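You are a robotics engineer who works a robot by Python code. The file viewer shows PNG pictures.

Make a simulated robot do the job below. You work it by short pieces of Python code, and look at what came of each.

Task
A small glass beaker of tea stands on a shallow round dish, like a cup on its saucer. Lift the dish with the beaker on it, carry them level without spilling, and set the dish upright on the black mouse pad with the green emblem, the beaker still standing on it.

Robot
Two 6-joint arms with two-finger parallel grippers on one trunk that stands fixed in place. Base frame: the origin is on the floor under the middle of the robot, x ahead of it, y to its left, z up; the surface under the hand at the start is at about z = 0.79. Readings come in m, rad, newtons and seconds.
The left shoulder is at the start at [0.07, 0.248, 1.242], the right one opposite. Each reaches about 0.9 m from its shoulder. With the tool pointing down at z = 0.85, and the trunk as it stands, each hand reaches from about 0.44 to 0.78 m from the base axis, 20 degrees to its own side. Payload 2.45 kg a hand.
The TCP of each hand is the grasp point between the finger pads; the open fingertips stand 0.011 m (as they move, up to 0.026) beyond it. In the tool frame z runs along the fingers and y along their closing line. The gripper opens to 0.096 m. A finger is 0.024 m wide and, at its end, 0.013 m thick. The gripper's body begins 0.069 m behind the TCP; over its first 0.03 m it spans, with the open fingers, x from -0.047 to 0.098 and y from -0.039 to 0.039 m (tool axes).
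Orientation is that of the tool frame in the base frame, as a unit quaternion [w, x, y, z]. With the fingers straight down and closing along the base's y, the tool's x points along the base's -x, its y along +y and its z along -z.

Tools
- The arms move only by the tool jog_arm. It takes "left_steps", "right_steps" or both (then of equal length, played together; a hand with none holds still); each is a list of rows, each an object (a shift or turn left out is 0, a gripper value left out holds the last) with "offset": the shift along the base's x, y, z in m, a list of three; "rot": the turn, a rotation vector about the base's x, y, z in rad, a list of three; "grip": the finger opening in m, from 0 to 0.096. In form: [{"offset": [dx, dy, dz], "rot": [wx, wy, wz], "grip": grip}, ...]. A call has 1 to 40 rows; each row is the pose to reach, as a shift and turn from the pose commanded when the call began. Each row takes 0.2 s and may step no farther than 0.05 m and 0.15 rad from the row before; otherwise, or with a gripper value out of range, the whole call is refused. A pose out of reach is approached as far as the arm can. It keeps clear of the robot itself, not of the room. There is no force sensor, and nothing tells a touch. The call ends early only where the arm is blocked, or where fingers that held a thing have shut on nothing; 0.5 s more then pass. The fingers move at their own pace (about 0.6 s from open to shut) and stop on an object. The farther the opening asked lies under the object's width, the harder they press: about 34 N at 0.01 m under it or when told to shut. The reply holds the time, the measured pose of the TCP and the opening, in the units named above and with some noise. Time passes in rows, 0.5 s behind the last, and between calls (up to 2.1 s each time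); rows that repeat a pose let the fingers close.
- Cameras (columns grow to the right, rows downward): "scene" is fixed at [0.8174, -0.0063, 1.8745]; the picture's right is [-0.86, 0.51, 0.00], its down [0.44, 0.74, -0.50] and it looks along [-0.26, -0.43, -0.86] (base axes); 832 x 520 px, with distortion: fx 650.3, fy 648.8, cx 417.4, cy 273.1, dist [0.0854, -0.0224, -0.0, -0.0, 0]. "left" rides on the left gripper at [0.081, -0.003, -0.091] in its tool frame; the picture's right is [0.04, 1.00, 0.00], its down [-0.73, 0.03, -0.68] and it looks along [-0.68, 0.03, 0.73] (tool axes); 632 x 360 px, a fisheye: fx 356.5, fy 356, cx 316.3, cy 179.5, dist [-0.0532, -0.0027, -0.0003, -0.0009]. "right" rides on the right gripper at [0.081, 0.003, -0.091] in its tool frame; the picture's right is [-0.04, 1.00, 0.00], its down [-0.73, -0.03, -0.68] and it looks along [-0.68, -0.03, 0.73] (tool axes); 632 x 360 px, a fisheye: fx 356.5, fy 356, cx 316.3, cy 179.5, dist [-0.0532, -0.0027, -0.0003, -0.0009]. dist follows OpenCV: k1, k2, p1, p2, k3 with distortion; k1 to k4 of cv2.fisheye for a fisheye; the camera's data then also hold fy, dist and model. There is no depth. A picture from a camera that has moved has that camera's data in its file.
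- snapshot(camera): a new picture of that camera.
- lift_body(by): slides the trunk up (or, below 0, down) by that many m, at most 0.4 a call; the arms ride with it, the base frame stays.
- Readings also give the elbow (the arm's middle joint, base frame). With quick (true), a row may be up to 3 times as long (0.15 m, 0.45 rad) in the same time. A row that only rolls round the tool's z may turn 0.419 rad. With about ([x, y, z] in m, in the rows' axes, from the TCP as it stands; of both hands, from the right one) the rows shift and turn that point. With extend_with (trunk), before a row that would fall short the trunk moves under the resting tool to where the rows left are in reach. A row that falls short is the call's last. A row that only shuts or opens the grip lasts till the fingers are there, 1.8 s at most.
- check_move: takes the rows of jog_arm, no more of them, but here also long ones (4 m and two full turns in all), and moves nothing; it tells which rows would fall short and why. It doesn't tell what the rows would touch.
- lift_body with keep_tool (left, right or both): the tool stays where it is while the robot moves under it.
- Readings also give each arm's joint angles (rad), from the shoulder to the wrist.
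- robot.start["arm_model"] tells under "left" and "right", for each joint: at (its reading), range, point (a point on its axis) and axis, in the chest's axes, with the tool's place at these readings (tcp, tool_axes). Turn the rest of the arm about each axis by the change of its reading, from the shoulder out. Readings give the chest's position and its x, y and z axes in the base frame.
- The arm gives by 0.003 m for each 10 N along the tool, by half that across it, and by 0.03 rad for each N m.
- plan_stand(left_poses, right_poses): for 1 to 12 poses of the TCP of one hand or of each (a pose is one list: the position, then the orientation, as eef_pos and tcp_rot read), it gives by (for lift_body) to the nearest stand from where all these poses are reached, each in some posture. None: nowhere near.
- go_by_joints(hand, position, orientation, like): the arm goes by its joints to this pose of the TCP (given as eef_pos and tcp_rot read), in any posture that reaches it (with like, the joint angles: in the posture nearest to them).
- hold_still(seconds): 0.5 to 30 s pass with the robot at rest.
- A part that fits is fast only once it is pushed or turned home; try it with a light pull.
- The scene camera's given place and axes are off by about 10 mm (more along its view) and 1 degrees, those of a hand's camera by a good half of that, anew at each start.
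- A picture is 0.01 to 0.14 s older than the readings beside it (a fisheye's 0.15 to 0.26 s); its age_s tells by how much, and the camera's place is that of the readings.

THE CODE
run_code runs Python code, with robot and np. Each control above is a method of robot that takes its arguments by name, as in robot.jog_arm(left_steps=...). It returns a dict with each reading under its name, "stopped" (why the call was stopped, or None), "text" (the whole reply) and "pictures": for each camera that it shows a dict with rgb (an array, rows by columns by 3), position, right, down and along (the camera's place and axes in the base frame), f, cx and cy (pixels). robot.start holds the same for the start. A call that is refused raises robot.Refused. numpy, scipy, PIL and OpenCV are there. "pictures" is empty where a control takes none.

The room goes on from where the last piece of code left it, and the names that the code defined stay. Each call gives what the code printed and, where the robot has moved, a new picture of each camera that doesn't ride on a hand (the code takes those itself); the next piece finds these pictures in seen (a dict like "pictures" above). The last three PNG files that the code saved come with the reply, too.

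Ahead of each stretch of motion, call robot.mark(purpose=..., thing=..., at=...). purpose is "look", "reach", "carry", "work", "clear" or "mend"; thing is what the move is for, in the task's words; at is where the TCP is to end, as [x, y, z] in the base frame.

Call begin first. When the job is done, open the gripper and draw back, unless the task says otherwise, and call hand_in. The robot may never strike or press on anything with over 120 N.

Request:
begin()

```text
The code runs in /workdir/runs/start0.
t: 0.0
left_eef_pos: [0.6805, 0.2476, 1.0476]
left_tcp_rot: [0.0, 0.0, 1.0, 0.0]
left_finger_gap: 0.0961
left_joint angles: [2.128, 0.0, 0.0, 1.185, 0.002, -0.939, -0.002]
left_elbow: [0.4065, 0.2505, 1.4145]
right_eef_pos: [0.4007, -0.4379, 1.1106]
right_tcp_rot: [0.0, -0.001, 1.0, 0.0]
right_finger_gap: 0.096
right_joint angles: [2.969, 0.953, 0.0, 2.154, -1.129, -1.093, 0.531]
right_elbow: [0.1402, -0.5554, 1.4505]
trunk travel left (down, up): [-0.726, 0.114]
chest position: [0.0043, -0.0004, 1.2418]
chest axes: [[1.0, 0.0004, -0.0037], [-0.0004, 1.0, 0.0013], [0.0037, -0.0013, 1.0]]
at 0 s; pictures: scene
```

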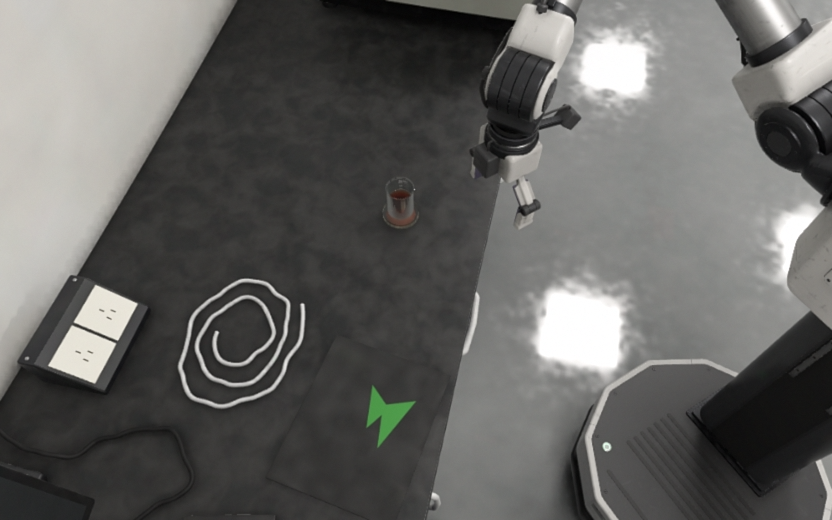

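```python
from PIL import Image
import cv2, json
print(robot.start.keys())
print(robot.start['arm_model'])
P={}
for c in ['scene','left','right']:
    r=robot.snapshot(camera=c)
    p=r['pictures'][c]; P[c]=p
    print(c,{k:v for k,v in p.items() if k!='rgb'})
Image.fromarray(P['left']['rgb']).save('l.png')
Image.fromarray(P['right']['rgb']).save('r.png')
im=Image.fromarray(P['scene']['rgb']).crop((360,160,440,240)).resize((960,960),Image.BICUBIC); im.save('z.png')
```

```text
dict_keys(['stopped', 'text', 't', 'left_eef_pos', 'left_tcp_rot', 'left_finger_gap', 'left_joint angles', 'left_elbow', 'right_eef_pos', 'right_tcp_rot', 'right_finger_gap', 'right_joint angles', 'right_elbow', 'trunk travel left (down, up)', 'chest position', 'chest axes', 'pictures', 'arm_model'])
{'left': {'at': [2.12756, 0.00087, 0.0, 1.18543, 0.00157, -0.93881, -0.00244], 'range': [[-1.15192, 2.96706], [-0.40143, 2.56563], [0.0, 0.0], [0.03491, 2.51327], [-2.86234, 2.86234], [-2.00713, 2.00713], [-3.00197, 3.00197]], 'point': [[0.0654, 0.1775, 0.0003], [0.0654, 0.2498, 0.0002], [0.1609, 0.25, 0.0601], [0.4002, 0.2503, 0.1737], [0.4991, 0.2504, 0.1405], [0.6707, 0.2503, 0.0167], [0.6711, 0.2501, -0.0383]], 'axis': [[0.0, -1.0, 0.0013], [-0.5315, 0.0011, 0.847], [0.0, 0.0, 0.0], [-0.0007, 1.0, -0.0017], [-0.811, 0.0004, 0.5851], [0.0016, -1.0, 0.003], [-0.0069, 0.003, 1.0]], 'slides': [False, False, False, False, False, False, False], 'tcp': [0.6721, 0.2497, -0.1899], 'tool_axes': [[-1.0, 0.0008, -0.0069], [0.0008, 1.0, -0.003], [0.0069, -0.003, -1.0]]}, 'right': {'at': [2.96863, 0.9533, 0.0, 2.15409, -1.12975, -1.09293, 0.52988], 'range': [[-1.15192, 2.96706], [-0.40143, 2.56563], [0.0, 0.0], [0.03491, 2.51327], [-2.86234, 2.86234], [-2.00713, 2.00713], [-3.00197, 3.00197]], 'point': [[0.0654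, -0.1743, 0.0007], [0.0654, -0.2466, 0.0008], [0.0764, -0.3385, 0.0653], [0.1326, -0.5528, 0.2105], [0.2285, -0.5292, 0.177], [0.3913, -0.4343, 0.0806], [0.3916, -0.4344, 0.0256]], 'axis': [[0.0, -1.0, 0.0013], [0.9857, -0.0002, -0.1685], [0.0, 0.0, 0.0], [0.1374, 0.58, 0.8029], [0.7689, 0.4485, -0.4556], [0.506, -0.8625, 0.0049], [0.0067, -0.0017, -1.0]], 'slides': [False, False, False, False, False, False, False], 'tcp': [0.3926, -0.4346, -0.126], 'tool_axes': [[-1.0, -0.0006, -0.0067], [-0.0006, 1.0, -0.0017], [0.0067, -0.0017, -1.0]]}}
scene {'position': array([ 0.8174, -0.0063,  1.8745]), 'right': array([-0.8597,  0.5108,  0.    ]), 'down': array([ 0.4413,  0.7429, -0.5034]), 'along': array([-0.2571, -0.4328, -0.8641]), 'f': 650.3, 'cx': 417.4, 'cy': 273.1, 'fy': 648.8, 'dist': array([ 0.0854, -0.0224, -0.    , -0.    ,  0.    ]), 'model': 'radial', 'age_s': 0.098}
left {'position': array([0.5991, 0.2452, 1.1367]), 'right': array([-0.0404,  0.9992, -0.0011]), 'down': array([0.7338, 0.0304, 0.6786]), 'along': array([ 0.6781,  0.0266, -0.7345]), 'f': 356.5, 'cx': 316.3, 'cy': 179.5, 'fy': 356.0, 'dist': array([-0.0532, -0.0027, -0.0003, -0.0009]), 'model': 'fisheye', 'age_s': 0.192}
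right {'position': array([ 0.3203, -0.4341,  1.2027]), 'right': array([4.000e-02, 9.992e-01, 6.000e-04]), 'down': array([ 0.734 , -0.0298,  0.6785]), 'along': array([ 0.678 , -0.0267, -0.7346]), 'f': 356.5, 'cx': 316.3, 'cy': 179.5, 'fy': 356.0, 'dist': array([-0.0532, -0.0027, -0.0003, -0.0009]), 'model': 'fisheye', 'age_s': 0.25}
at 0 s; pictures: l.png, r.png, z.png
```

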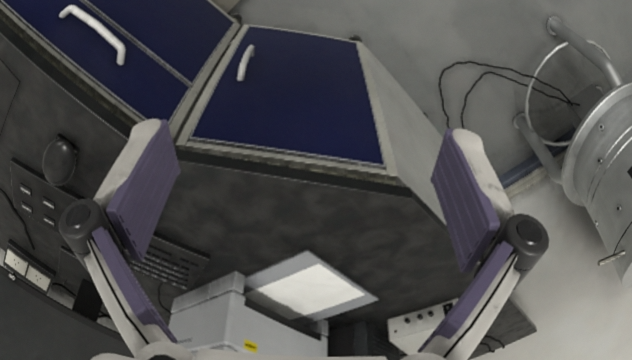

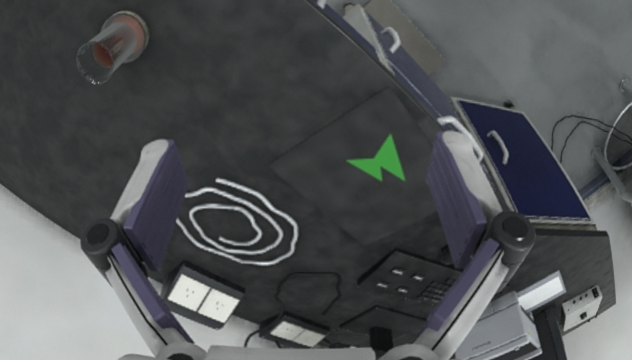

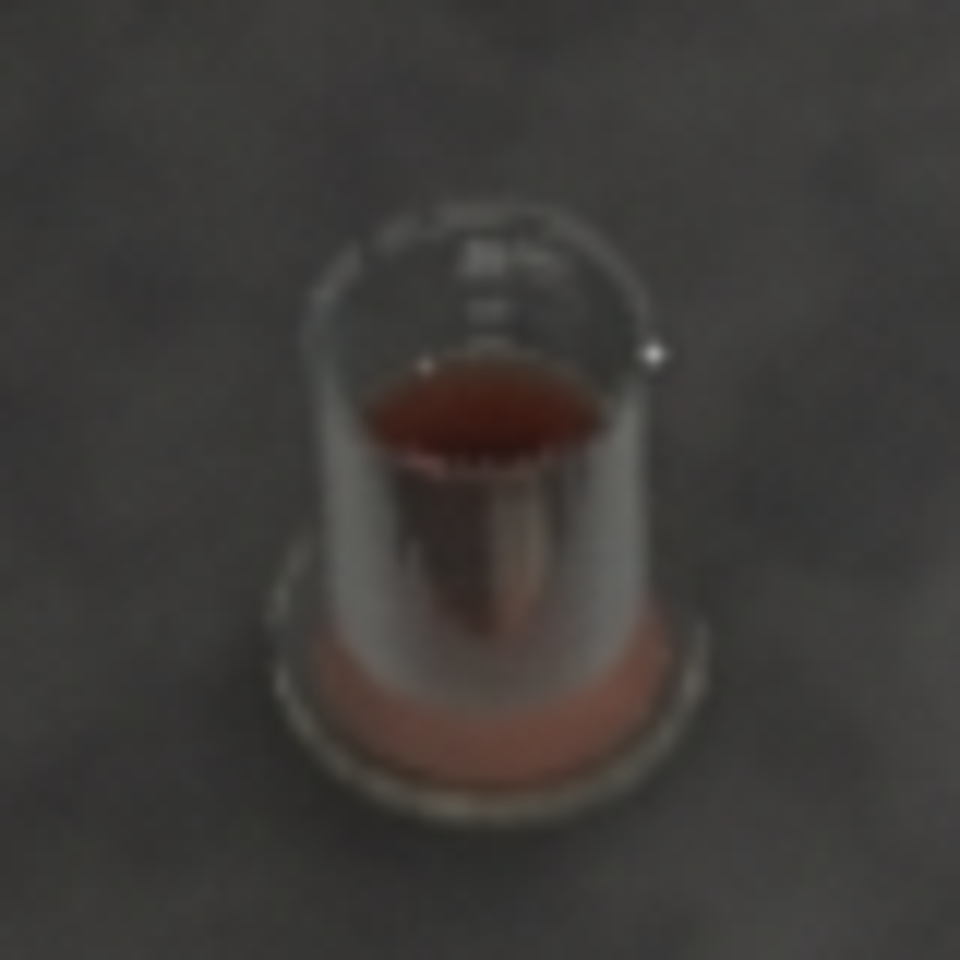

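```python
def K(p): return np.array([[p['f'],0,p['cx']],[0,p['fy'],p['cy']],[0,0,1.]])
def Rm(p): return np.stack([p['right'],p['down'],p['along']],1)
def ray(p,uv):
    uv=np.array(uv,float).reshape(-1,1,2)
    if p['model']=='fisheye': n=cv2.fisheye.undistortPoints(uv,K(p),np.array(p['dist'],float))
    else: n=cv2.undistortPoints(uv,K(p),np.array(p['dist'],float))
    n=n.reshape(-1,2); d=np.c_[n,np.ones(len(n))]@Rm(p).T
    return d/np.linalg.norm(d,axis=1,keepdims=True)
def onz(p,uv,z):
    d=ray(p,uv); return p['position']+d*((z-p['position'][2])/d[:,2])[:,None]
def proj(p,X):
    X=(np.array(X,float).reshape(-1,3)-p['position'])@Rm(p)
    if p['model']=='fisheye': uv,_=cv2.fisheye.projectPoints(X.reshape(-1,1,3),np.zeros(3),np.zeros(3),K(p),np.array(p['dist'],float))
    else: uv,_=cv2.projectPoints(X,np.zeros(3),np.zeros(3),K(p),np.array(p['dist'],float))
    return uv.reshape(-1,2)
def tri(obs):
    A=np.zeros((3,3));b=np.zeros(3)
    for p,uv in obs:
        d=ray(p,uv)[0];M=np.eye(3)-np.outer(d,d);A+=M;b+=M@p['position']
    X=np.linalg.solve(A,b)
    return X,[np.round(proj(p,X)[0]-uv,1) for p,uv in obs]
def crop(p,box,s,name,gain=1.0,marks=None):
    a=p['rgb'] if isinstance(p,dict) else p
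    im=Image.fromarray(np.clip(a.astype(float)*gain,0,255).astype(np.uint8)).crop(box)
    im=np.array(im.resize((int((box[2]-box[0])*s),int((box[3]-box[1])*s)),Image.BICUBIC))
    if marks is not None:
        for pts,col in marks:
            for u,v in pts:
                cv2.circle(im,(int(round((u+.5-box[0])*s)),int(round((v+.5-box[1])*s))),1,col,-1)
    Image.fromarray(im).save(name)
def avg(c,n=8):
    ps=[robot.snapshot(camera=c)['pictures'][c] for i in range(n)]
    p=dict(ps[-1]); p['rgb']=np.mean([q['rgb'] for q in ps],0)
    for k in ['position','right','down','along']: p[k]=np.mean([q[k] for q in ps],0)
    return p
S0=avg('scene');R0=avg('right')
crop(R0,(60,0,170,100),9,'r.png',2)
crop(S0,(360,160,440,240),12,'z.png',2)
crop(S0,(200,250,560,520),3,'pad.png',2.5)
print(tri([(S0,(400.5,214.5)),(R0,(125,35))]))
print(tri([(S0,(400,188)),(R0,(95,64))]))
for a,b in [((372.5,385),(347,161)),((415.5,401.5),(391,134)),((378.5,447),(405,181)),((366,428),(382,181))]:
    print(tri([(S0,a),(R0,b)]))
print(onz(S0,[(335,338),(449,373),(269,477),(404,519),(502,180),(427,518)],0.79))
```

```text
(array([ 0.44010377, -0.71341889,  0.75097501]), [array([-0.5, -1.1]), array([ 1.5, -0.6])])
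(array([ 0.44164621, -0.70770238,  0.84949595]), [array([-0.5, -1.3]), array([ 1.9, -0.6])])
(array([ 0.67654096, -0.39981646,  0.77594257]), [array([-0.2, -0.1]), array([ 0.2, -0.1])])
(array([ 0.6264018 , -0.33461061,  0.77579909]), [array([-0.1, -0.1]), array([ 0.1, -0.1])])
(array([ 0.7211376 , -0.2998306 ,  0.77713664]), [array([-1.1, -0.7]), array([ 1.1, -0.6])])
(array([ 0.72317561, -0.33934547,  0.77376742]), [array([-0.6, -0.5]), array([ 0.7, -0.4])])
[[ 0.69361993 -0.50829339  0.79      ]
 [ 0.55131756 -0.34485472  0.79      ]
 [ 0.89580686 -0.34351601  0.79      ]
 [ 0.74091123 -0.17614234  0.79      ]
 [ 0.22631184 -0.65367305  0.79      ]
 [ 0.70919195 -0.15898812  0.79      ]]
at 0 s; pictures: r.png, z.png, pad.png
```

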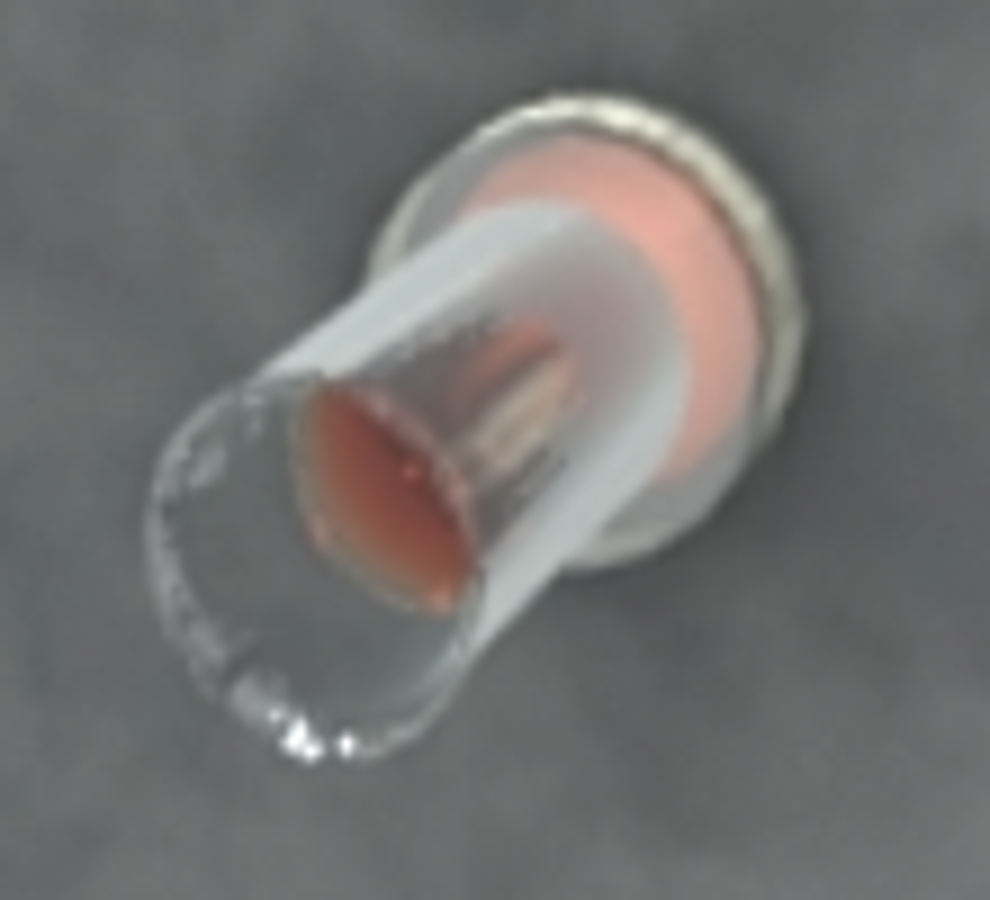

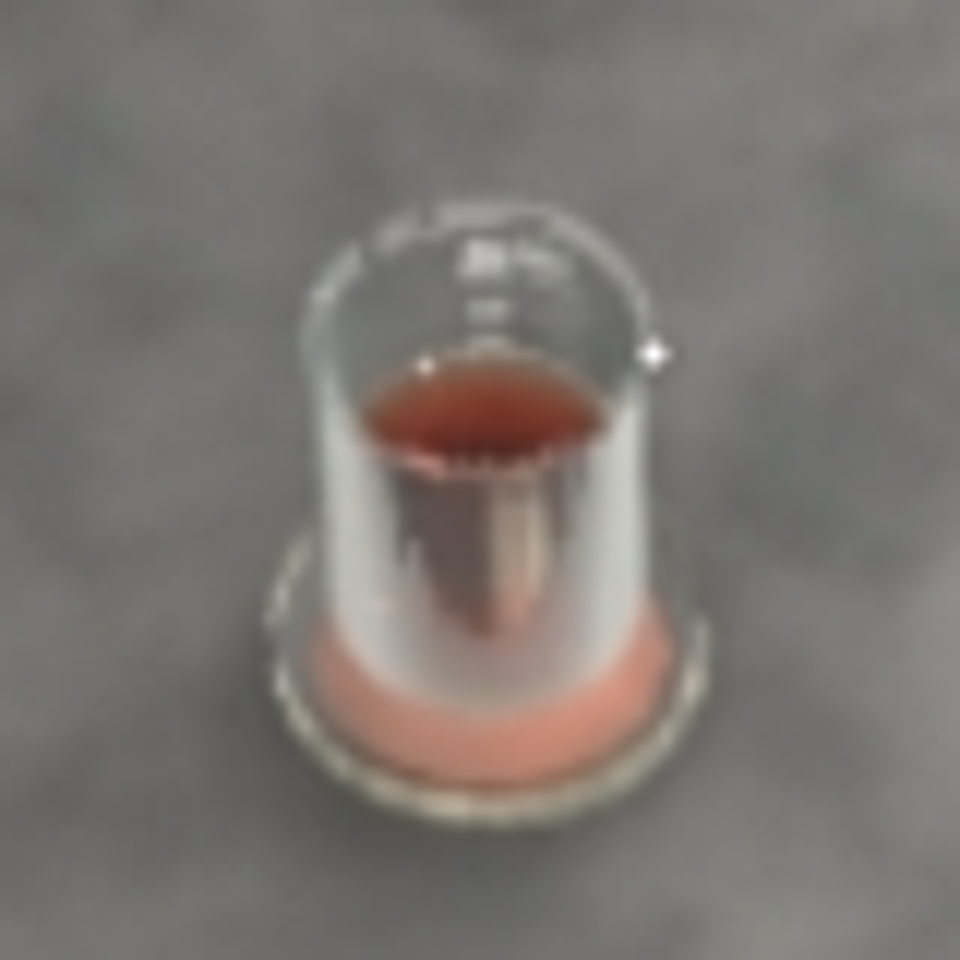

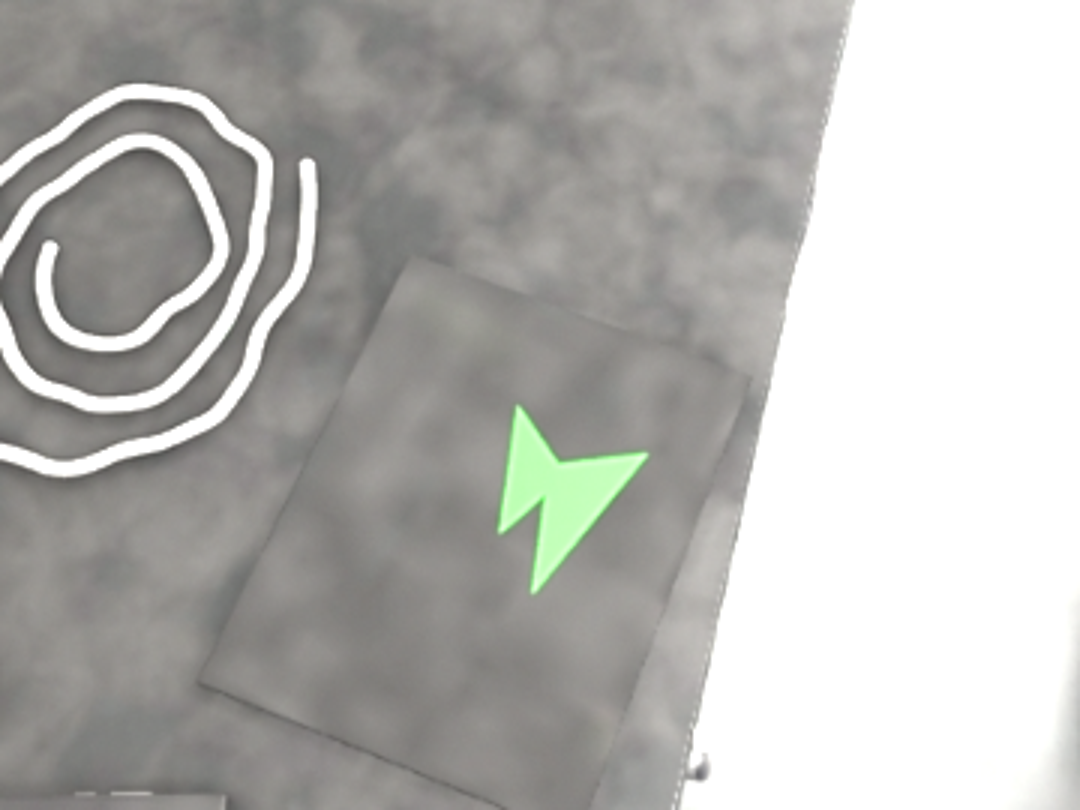

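```python
from scipy.spatial.transform import Rotation as Rot
def q2R(q): return Rot.from_quat([q[1],q[2],q[3],q[0]]).as_matrix()
def R2q(R):
    q=Rot.from_matrix(R).as_quat(); return [q[3],q[0],q[1],q[2]]
pos0=np.array(robot.start['right_eef_pos']);Rt0=q2R(robot.start['right_tcp_rot'])
def rect(z,x0=-0.047,x1=0.098,y=0.039):
    t=np.linspace(0,1,40)
    return np.array([[x0+(x1-x0)*a,s*y,z] for a in t for s in(-1,1)]+[[x,-y+2*y*a,z] for a in t for x in(x0,x1)])
ax=np.array([[0,0,z] for z in np.arange(-0.2,0.011,0.01)])
crop(S0,(440,70,610,240),6,'z.png',1.3,[(proj(S0,pos0+rect(-0.069)@Rt0.T),(255,0,0)),(proj(S0,pos0+rect(-0.099)@Rt0.T),(0,255,0)),(proj(S0,pos0+ax@Rt0.T),(0,0,255))])
crop(R0,(0,0,632,360),2,'r.png',1.5)
```

```text
at 0 s; pictures: z.png, r.png
```

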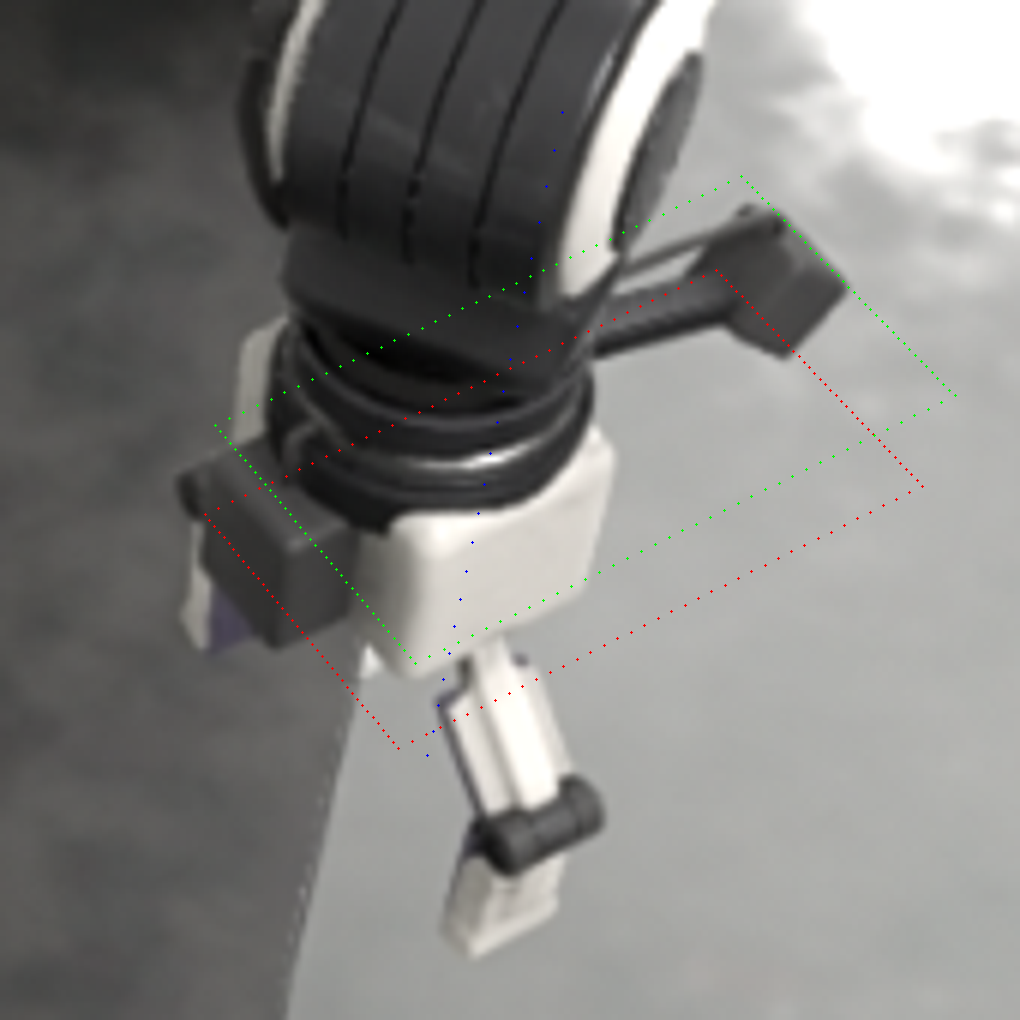

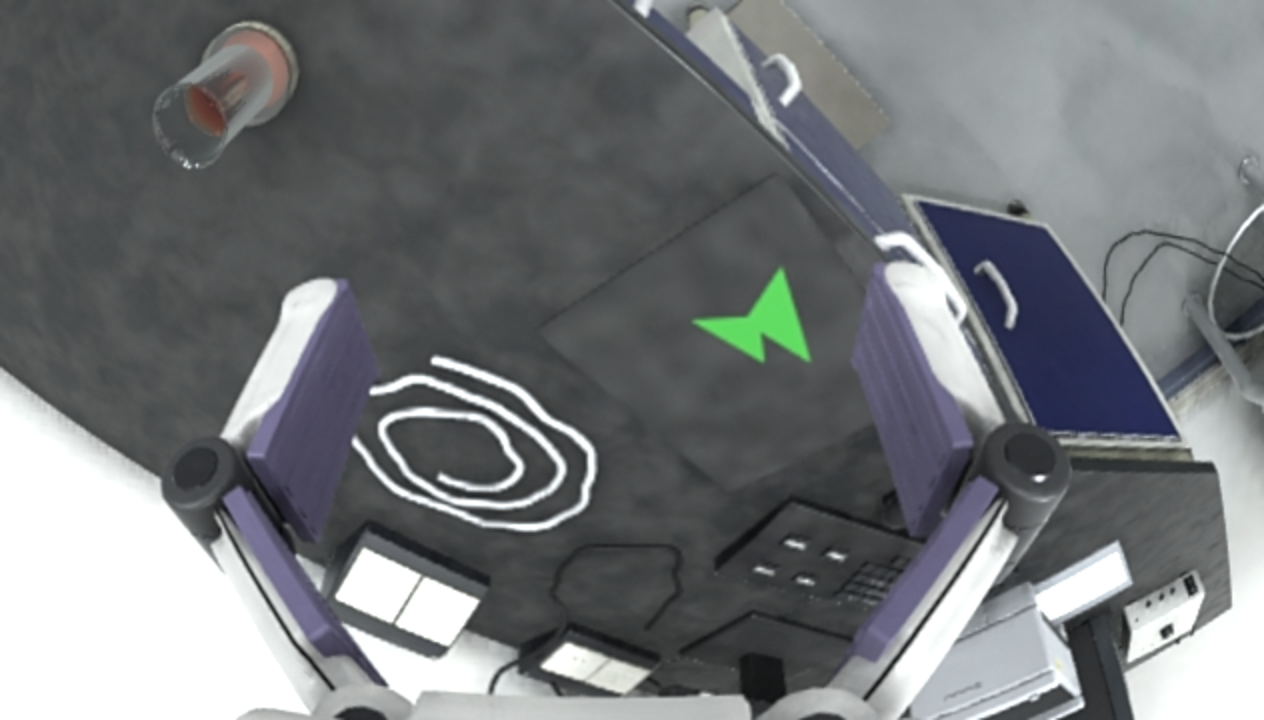

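```python
from scipy.optimize import least_squares
AM=robot.start['arm_model']['right']
at=np.array(AM['at']);rng=np.array(AM['range']);pts=np.array(AM['point']);axs=np.array(AM['axis'])
CH=np.array(robot.start['chest position']);CA=np.array(robot.start['chest axes']).T
act=[0,1,3,4,5,6]
def fk(q,dz=0,allp=False):
    R=np.eye(3);t=np.zeros(3);ps=[]
    for i in range(7):
        ps.append(R@pts[i]+t)
        if i==2: continue
        Ri=Rot.from_rotvec(axs[i]/np.linalg.norm(axs[i])*(q[i]-at[i])).as_matrix()
        t=t+R@(pts[i]-Ri@pts[i]);R=R@Ri
    p=CH+[0,0,dz]+CA@(R@np.array(AM['tcp'])+t);Rt=CA@R@np.array(AM['tool_axes']).T
    if allp: return p,Rt,[CH+[0,0,dz]+CA@a for a in ps]
    return p,Rt
print(fk(at))
def toolR(head,pitch):
    h=np.radians(head);th=np.radians(pitch)
    f=np.array([np.cos(h),np.sin(h),0]);u=np.array([0,0,1.])
    z=f*np.cos(th)-u*np.sin(th);x=f*np.sin(th)+u*np.cos(th)
    return np.stack([x,np.cross(z,x),z],1)
def ik(p,R,q0,dz=0):
    def f(v):
        q=np.zeros(7);q[act]=v;pp,RR=fk(q,dz)
        return np.r_[pp-p,0.3*Rot.from_matrix(RR@R.T).as_rotvec()]
    v0=np.clip(np.array(q0)[act],rng[act,0]+1e-4,rng[act,1]-1e-4)
    s=least_squares(f,v0,bounds=(rng[act,0],rng[act,1]),max_nfev=60)
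    q=np.zeros(7);q[act]=s.x;return q,np.linalg.norm(s.fun)
def allik(p,R,dz=0,n=16):
    out=[];g=np.random.default_rng(0)
    for i in range(n):
        q,e=ik(p,R,g.uniform(rng[:,0],rng[:,1]),dz)
        if e<1e-3 and not any(np.abs(q-o).max()<0.05 for o in out): out.append(q)
    return out
np.set_printoptions(precision=4,suppress=True,linewidth=150)
for nm,p,hs in [('pick',[0.44,-0.69,0.80],[-90,-70,-50,-30,-10]),('place',[0.71,-0.345,0.80],[-70,-50,-30,-10,10,30])]:
    for h in hs:
        print(nm,h,[np.round(q,2).tolist() for q in allik(np.array(p),toolR(h,35),n=10)])
```

```text
(array([ 0.39660764, -0.43467916,  1.1137824 ]), array([[-1.00002455e+00, -1.00629000e-03,  3.00068000e-03],
       [-9.91290000e-04,  1.00000197e+00, -3.97320000e-04],
       [-3.00078000e-03, -3.97780000e-04, -1.00002700e+00]]))
pick -90 [[1.6, 0.65, 0.0, 1.42, -2.1, -0.88, -0.19], [1.6, 0.65, 0.0, 1.42, 1.04, 0.88, 2.95]]
pick -70 [[1.63, 0.77, 0.0, 1.57, -2.65, -0.94, -0.07]]
pick -50 []
pick -30 [[1.66, 1.07, 0.0, 1.57, 2.62, -0.88, -0.06]]
pick -10 [[1.62, 1.15, 0.0, 1.42, 2.07, -0.83, 0.16], [1.62, 1.15, 0.0, 1.42, -1.08, 0.83, -2.98], [2.64, 1.99, 0.0, 1.42, -2.1, -0.05, -2.95]]
place -70 [[1.37, -0.1, 0.0, 0.68, -1.33, -0.97, -0.85], [1.37, -0.1, 0.0, 0.68, 1.81, 0.97, 2.29]]
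place -50 [[1.51, -0.06, 0.0, 1.07, 1.27, 0.76, 2.63], [1.51, -0.06, 0.0, 1.07, -1.87, -0.76, -0.51]]
place -30 [[1.56, 0.03, 0.0, 1.27, 0.64, 0.72, 2.93], [1.56, 0.03, 0.0, 1.27, -2.5, -0.72, -0.21]]
place -10 []
place 10 [[1.57, 0.26, 0.0, 1.29, 2.59, -0.72, 0.18], [1.57, 0.26, 0.0, 1.29, -0.56, 0.72, -2.96]]
place 30 [[1.52, 0.34, 0.0, 1.11, 1.96, -0.76, 0.48], [1.52, 0.34, 0.0, 1.11, -1.18, 0.76, -2.67]]
at 0 s; pictures: none, as the robot has not moved
```

```python
HEAD=-72;PITCH=35
Rg=toolR(HEAD,PITCH);fw=np.array([np.cos(np.radians(HEAD)),np.sin(np.radians(HEAD)),0]);up=np.array([0,0,1.])
D=np.array([0.433,-0.686,0.80])
p1=D-0.125*fw+0.15*up
def ease(t): return 0.5-0.5*np.cos(np.pi*t)
def mkrows(pa,Ra,pb,Rb,n,grip=None,fn=ease):
    rv=Rot.from_matrix(Rb@Ra.T).as_rotvec();rows=[]
    for i in range(1,n+1):
        s=fn(i/n);r={'offset':((pb-pa)*s).tolist(),'rot':(rv*s).tolist()}
        if grip is not None:r['grip']=grip
        rows.append(r)
    return rows
def sim(rows,pa,Ra,q):
    for r in rows:
        q,e=ik(pa+r['offset'],Rot.from_rotvec(r['rot']).as_matrix()@Ra,q)
        ps=fk(q,0,True)[2]
        print(np.round(q,2),round(e,4),ps[3],ps[5])
rows=mkrows(pos0,Rt0,p1,Rg,23)
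sim(rows,pos0,Rt0,at)
print(robot.check_move(right_steps=rows)['text'])
```

```text
[ 2.94  0.94  0.    2.14 -1.13 -1.08  0.51] 0.0 [ 0.1435 -0.5516  1.4519] [ 0.4014 -0.4377  1.3165]
[ 2.93  0.94  0.    2.13 -1.13 -1.08  0.48] 0.0 [ 0.1468 -0.5494  1.4538] [ 0.4031 -0.4369  1.3142]
[ 2.91  0.92  0.    2.13 -1.14 -1.08  0.45] 0.0 [ 0.1523 -0.546   1.4566] [ 0.4058 -0.4355  1.3103]
[ 2.88  0.9   0.    2.13 -1.15 -1.08  0.41] 0.0 [ 0.1599 -0.5414  1.4599] [ 0.4092 -0.4333  1.3048]
[ 2.85  0.88  0.    2.12 -1.18 -1.07  0.36] 0.0 [ 0.1694 -0.5358  1.4632] [ 0.413  -0.4304  1.2976]
[ 2.81  0.85  0.    2.12 -1.21 -1.07  0.3 ] 0.0 [ 0.1806 -0.5295  1.466 ] [ 0.4167 -0.4267  1.2886]
[ 2.76  0.82  0.    2.12 -1.25 -1.07  0.25] 0.0 [ 0.1929 -0.5228  1.4679] [ 0.42   -0.4223  1.2776]
[ 2.72  0.8   0.    2.13 -1.31 -1.07  0.2 ] 0.0 [ 0.2062 -0.5161  1.4683] [ 0.4222 -0.4172  1.2649]
[ 2.67  0.77  0.    2.13 -1.38 -1.07  0.15] 0.0 [ 0.2199 -0.5099  1.467 ] [ 0.4231 -0.4117  1.2503]
[ 2.62  0.76  0.    2.15 -1.47 -1.07  0.11] 0.0 [ 0.2335 -0.5046  1.4636] [ 0.4222 -0.4063  1.2343]
[ 2.57  0.74  0.    2.16 -1.56 -1.08  0.08] 0.0 [ 0.2467 -0.5005  1.4581] [ 0.4194 -0.4012  1.217 ]
[ 2.52  0.73  0.    2.18 -1.67 -1.1   0.06] 0.0 [ 0.2589 -0.498   1.4505] [ 0.4147 -0.3968  1.1988]
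[ 2.46  0.73  0.    2.19 -1.78 -1.12  0.04] 0.0 [ 0.2698 -0.4974  1.4408] [ 0.4082 -0.3936  1.1803]
[ 2.41  0.73  0.    2.21 -1.9  -1.16  0.01] 0.0 [ 0.2789 -0.4988  1.4295] [ 0.4004 -0.3916  1.1619]
[ 2.36  0.75  0.    2.22 -2.01 -1.2  -0.01] 0.0 [ 0.2858 -0.502   1.4169] [ 0.3915 -0.3911  1.1442]
[ 2.32  0.76  0.    2.23 -2.11 -1.24 -0.04] 0.0 [ 0.2905 -0.5066  1.4037] [ 0.3822 -0.3918  1.1276]
[ 2.27  0.78  0.    2.24 -2.21 -1.28 -0.08] 0.0 [ 0.293  -0.5122  1.3907] [ 0.3731 -0.3936  1.1126]
[ 2.24  0.81  0.    2.24 -2.3  -1.32 -0.12] 0.0 [ 0.2936 -0.5181  1.3786] [ 0.3644 -0.3962  1.0994]
[ 2.21  0.83  0.    2.24 -2.37 -1.36 -0.16] 0.0 [ 0.2928 -0.5238  1.368 ] [ 0.3568 -0.399   1.0884]
[ 2.18  0.85  0.    2.24 -2.44 -1.38 -0.19] 0.0 [ 0.2913 -0.5288  1.3594] [ 0.3506 -0.4018  1.0798]
[ 2.16  0.86  0.    2.24 -2.48 -1.4  -0.22] 0.0 [ 0.2897 -0.5325  1.3531] [ 0.346  -0.4041  1.0735]
[ 2.15  0.87  0.    2.24 -2.51 -1.41 -0.24] 0.0 [ 0.2886 -0.5349  1.3492] [ 0.3431 -0.4056  1.0697]
[ 2.15  0.88  0.    2.24 -2.52 -1.42 -0.25] 0.0 [ 0.2881 -0.5357  1.3479] [ 0.3422 -0.4061  1.0684]
every row is in reach
at 0 s; pictures: scene
```

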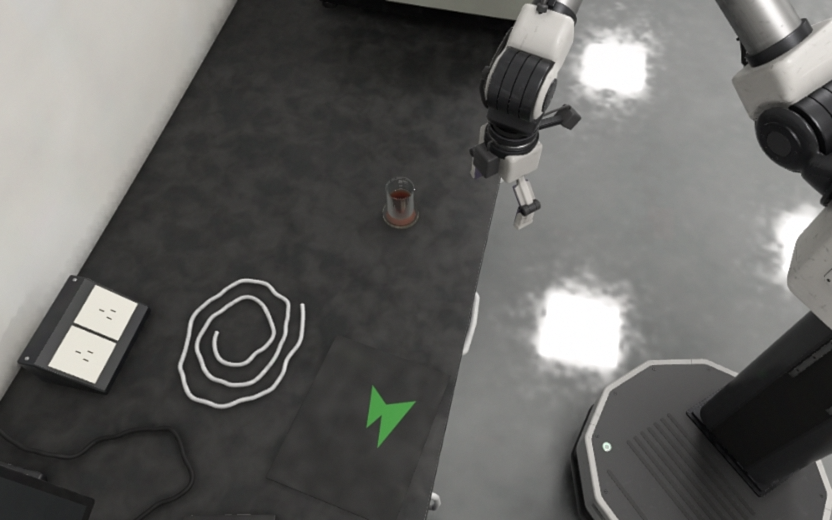

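```python
robot.mark(purpose='reach',thing='the dish with the beaker',at=D.tolist())
r=robot.jog_arm(right_steps=rows);print(r['text'])
cmdp,cmdR=p1.copy(),Rg.copy()
def avg(c,n=8):
    rs=[robot.snapshot(camera=c) for i in range(n)]
    ps=[x['pictures'][c] for x in rs]
    p=dict(ps[-1]); p['rgb']=np.mean([q['rgb'] for q in ps],0)
    for k in ['position','right','down','along']: p[k]=np.mean([q[k] for q in ps],0)
    p['rs']=[{k:v for k,v in x.items() if k!='pictures'} for x in rs]
    return p
```

```text
t: 5.7
left_eef_pos: [0.6805, 0.2472, 1.0474]
left_tcp_rot: [-0.001, 0.0, 1.0, 0.0]
left_finger_gap: 0.0961
left_joint angles: [2.128, 0.0, 0.0, 1.187, 0.0, -0.939, -0.002]
left_elbow: [0.4059, 0.2452, 1.411]
right_eef_pos: [0.3925, -0.5655, 0.9532]
right_tcp_rot: [0.271, 0.718, -0.521, 0.374]
right_finger_gap: 0.096
right_joint angles: [2.171, 0.899, 0.0, 2.269, -2.527, -1.445, -0.255]
right_elbow: [0.2818, -0.5431, 1.349]
right joints allow a turn about the tool's z of: [3.142, -2.618]
trunk travel left (down, up): [-0.726, 0.114]
chest position: [0.0046, -0.0004, 1.2418]
chest axes: [[1.0, 0.0, -0.004], [0.0, 1.0, 0.0013], [0.004, -0.0013, 1.0]]
at 6 s; pictures: scene
```

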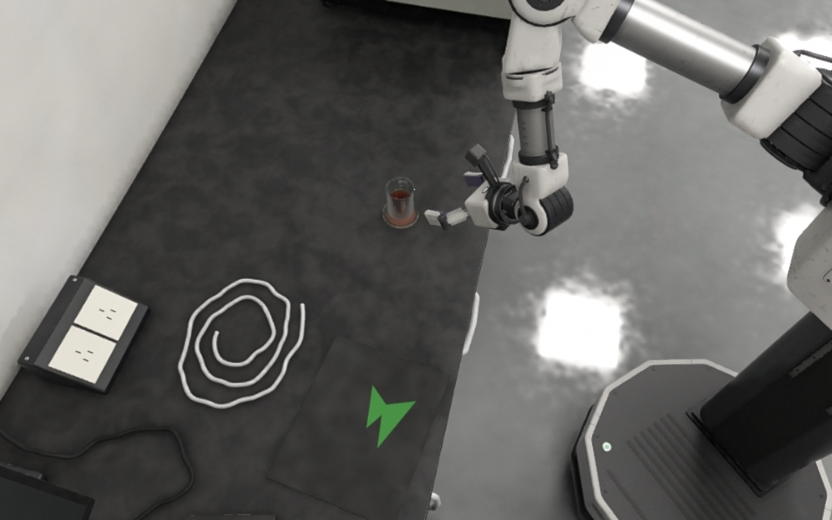

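```python
R1=avg('right');S1=avg('scene')
print(R1['rs'][0]);print(R1['position'],R1['along'])
crop(R1,(0,0,632,360),2,'r.png',1.5)
crop(R1,(230,0,410,150),6,'z.png',1.5)
```

```text
{'stopped': None, 'text': 'taken', 'taken': ''}
[ 0.381  -0.54    1.0708] [ 0.0917 -0.1917 -0.9772]
at 6 s; pictures: r.png, z.png
```

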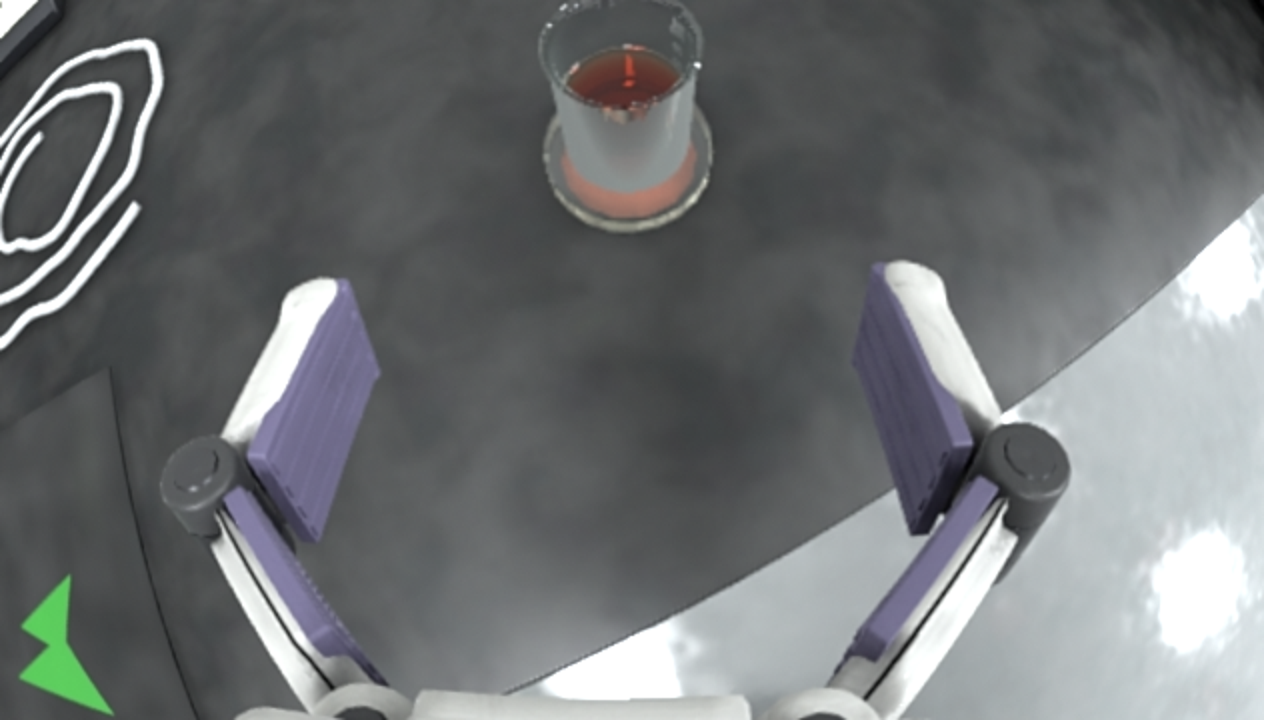

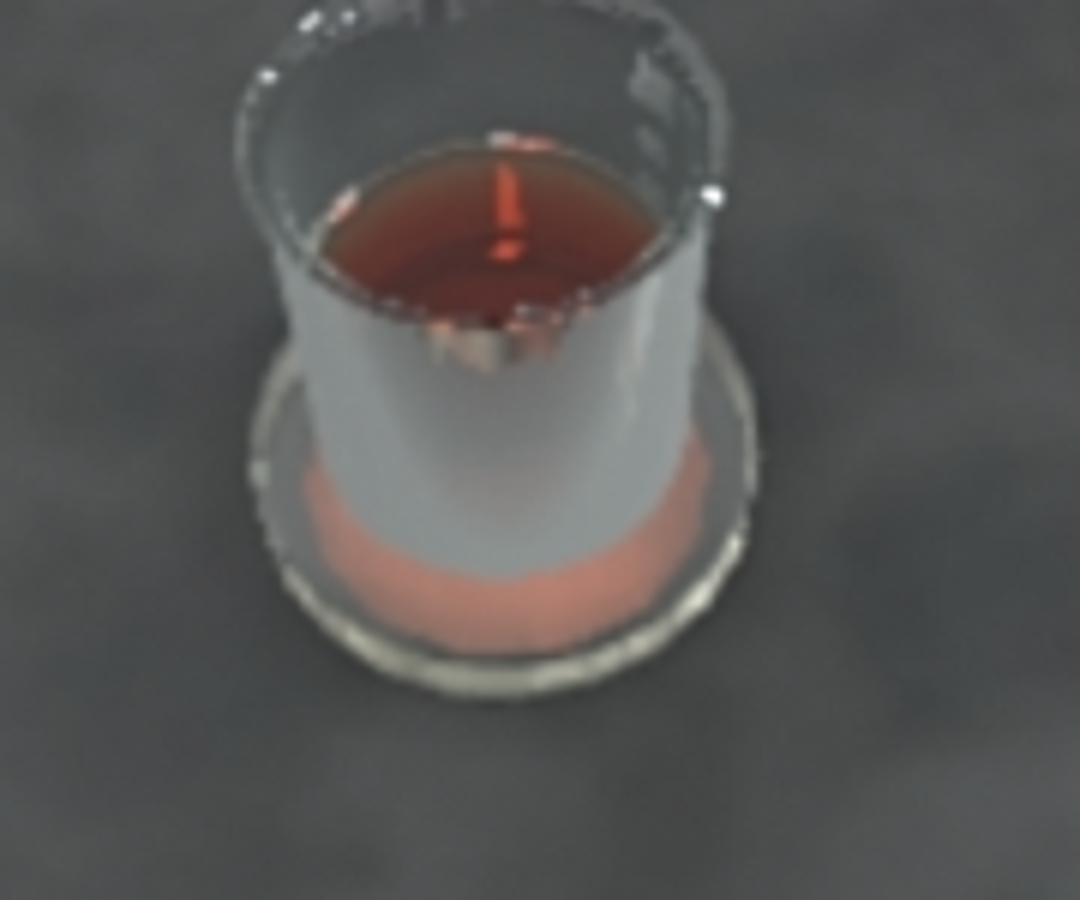

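```python
print(robot.start['right_eef_pos'],robot.start['right_tcp_rot'],r['right_eef_pos'],r['right_tcp_rot'],p1,R2q(Rg))
for p,(tp,tq) in [(R0,(robot.start['right_eef_pos'],robot.start['right_tcp_rot'])),(R1,(r['right_eef_pos'],r['right_tcp_rot']))]:
    Rt=q2R(tq);print(Rt.T@(p['position']-tp));print(Rt.T@Rm(p))
for i in range(4):
    p=robot.snapshot(camera='right')['pictures']['right'];print(p['position'],p['along'],p['right'])
crop(R1,(0,170,130,360),6,'a.png',2)
crop(R0,(260,75,450,255),6,'b.png',2)
crop(S1,(410,130,590,250),6,'c.png',1.3)
```

```text
[0.4007, -0.4379, 1.1106] [0.0, -0.001, 1.0, 0.0] [0.3925, -0.5655, 0.9532] [0.271, 0.718, -0.521, 0.374] [ 0.3944 -0.5671  0.95  ] [np.float64(0.271409025126054), np.float64(0.7176068382358628), np.float64(-0.5213718863658178), np.float64(0.3735624752362073)]
[ 0.0804  0.004  -0.0921]
[[-0.042  -0.7339 -0.6779]
 [ 0.9991 -0.0313 -0.0281]
 [-0.0006 -0.6785  0.7346]]
[ 0.0804  0.003  -0.0902]
[[-0.0401 -0.7323 -0.6797]
 [ 0.9992 -0.0295 -0.0271]
 [-0.0002 -0.6803  0.733 ]]
[ 0.381  -0.54    1.0708] [ 0.0917 -0.1917 -0.9772] [-0.957  -0.2882 -0.0333]
[ 0.381  -0.54    1.0708] [ 0.0917 -0.1917 -0.9772] [-0.957  -0.2882 -0.0333]
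[ 0.381  -0.54    1.0708] [ 0.0917 -0.1917 -0.9772] [-0.957  -0.2882 -0.0333]
[ 0.381  -0.54    1.0708] [ 0.0917 -0.1917 -0.9772] [-0.957  -0.2882 -0.0333]
at 6 s; pictures: a.png, b.png, c.png
```

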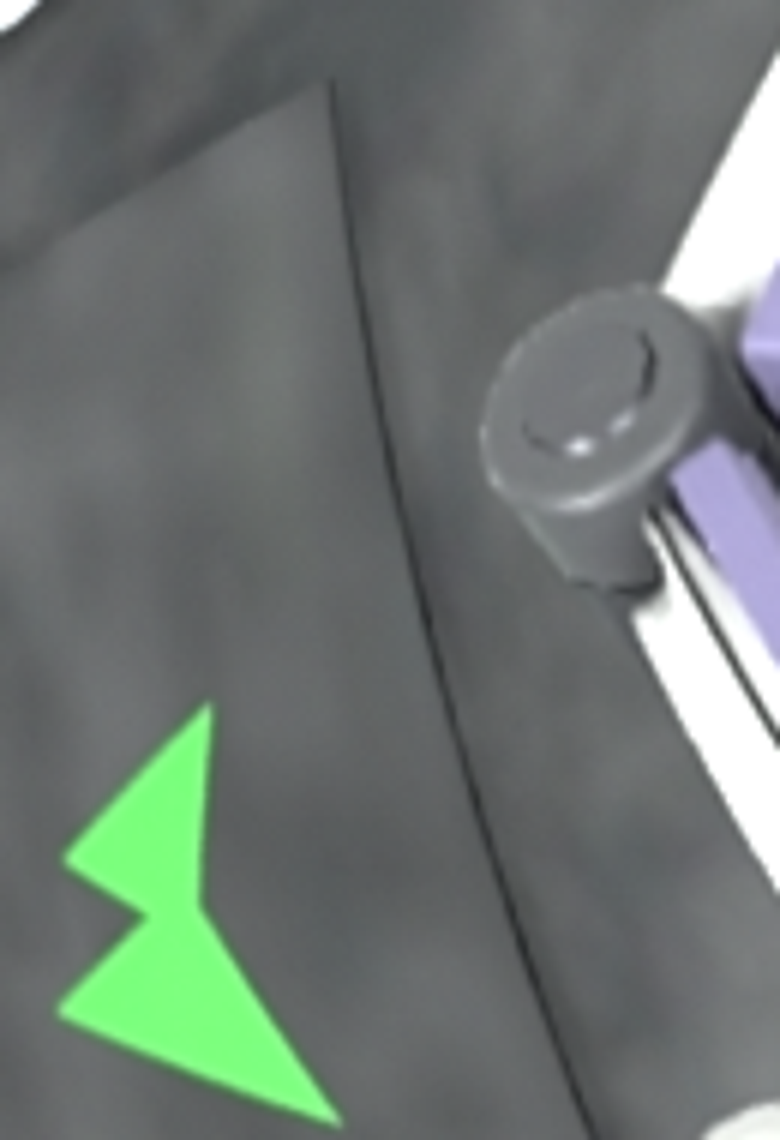

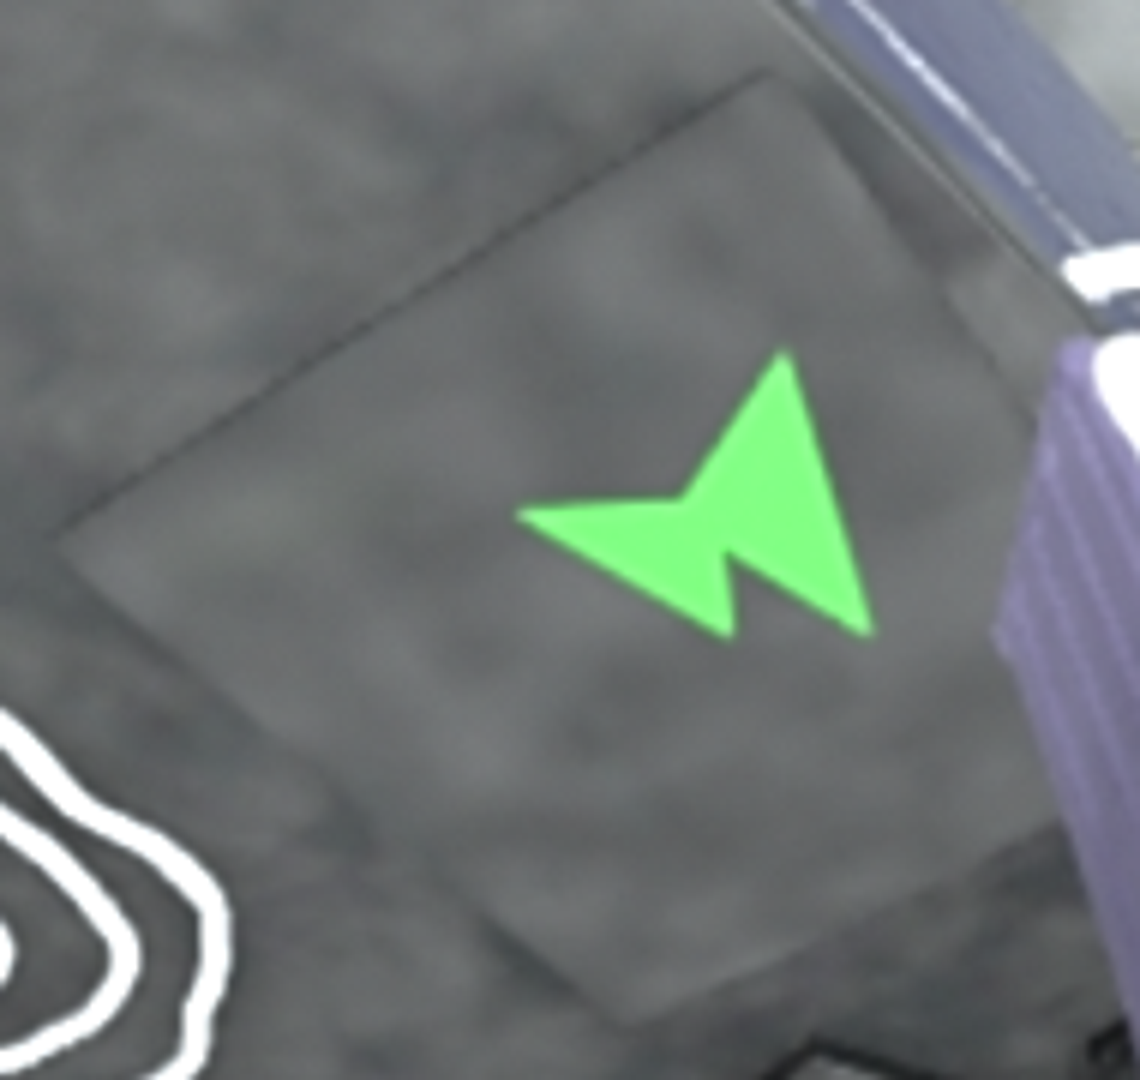

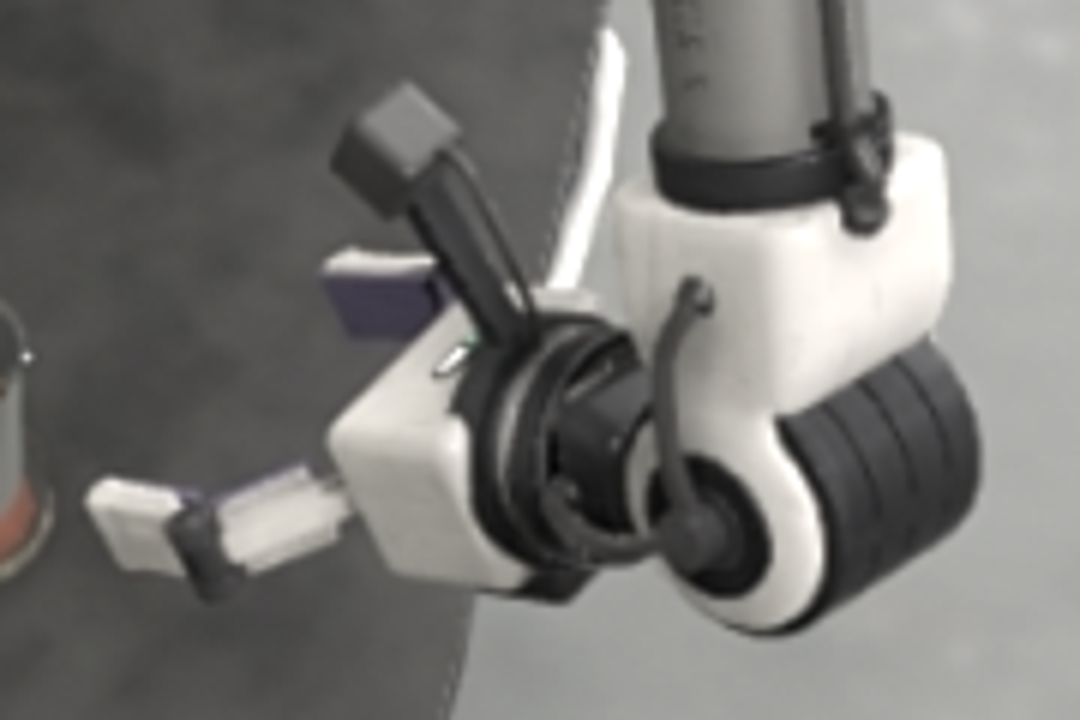

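```python
def cp(box,s,l): return np.array(l,float)/s+np.array(box[:2])-0.5
MC=np.array([0.0807,0.003,-0.091]);MR=Rot.from_matrix(np.array([[-0.0405,-0.733,-0.679],[0.9992,-0.030,-0.0272],[0,-0.6795,0.7337]])).as_matrix()
def tcp_of(p):
    Rt=Rm(p)@MR.T;return p['position']-Rt@MC,Rt
def adj(p,e):
    q=dict(p);R=Rm(p);R=Rot.from_matrix(R).as_matrix();q['position']=p['position']+R@e[:3];R2=R@Rot.from_rotvec(e[3:]).as_matrix()
    q['right'],q['down'],q['along']=R2.T;return q
def ortho(p,z,x0=0.15,y0=-1.0,w=0.75,h=0.85,res=0.001,mask=None):
    xs=x0+np.arange(int(w/res))*res;ys=y0+np.arange(int(h/res))*res
    X,Y=np.meshgrid(xs,ys);uv=proj(p,np.c_[X.ravel(),Y.ravel(),np.full(X.size,z)]).astype(np.float32).reshape(*X.shape,2)
    g=cv2.remap(p['rgb'].astype(np.float32),uv[...,0],uv[...,1],cv2.INTER_CUBIC)
    if mask is None: return g
    return g,cv2.remap(mask.astype(np.float32),uv[...,0],uv[...,1],cv2.INTER_LINEAR)>0.99
o=[ortho(p,0.79) for p in (S0,R0,R1)]
Image.fromarray(np.clip((np.hstack(o)-25)*5,0,255).astype(np.uint8)).save('a.png')
tp,Rt=tcp_of(R1)
fc=np.array([[sx*0.012,sy*0.048,0.011] for sy in(-1,1) for sx in(1,-1)])
print(proj(R1,tp+fc@Rt.T))
crop(R1,(70,125,210,290),6,'b.png',1.5,[(proj(R1,tp+fc@Rt.T),(255,0,0))])
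crop(R1,(410,115,550,280),6,'c.png',1.5,[(proj(R1,tp+fc@Rt.T),(255,0,0))])
```

```text
[[184.9442 132.0478]
 [200.3537 179.8843]
 [448.6915 123.2584]
 [437.6441 172.7503]]
at 6 s; pictures: b.png, c.png
```

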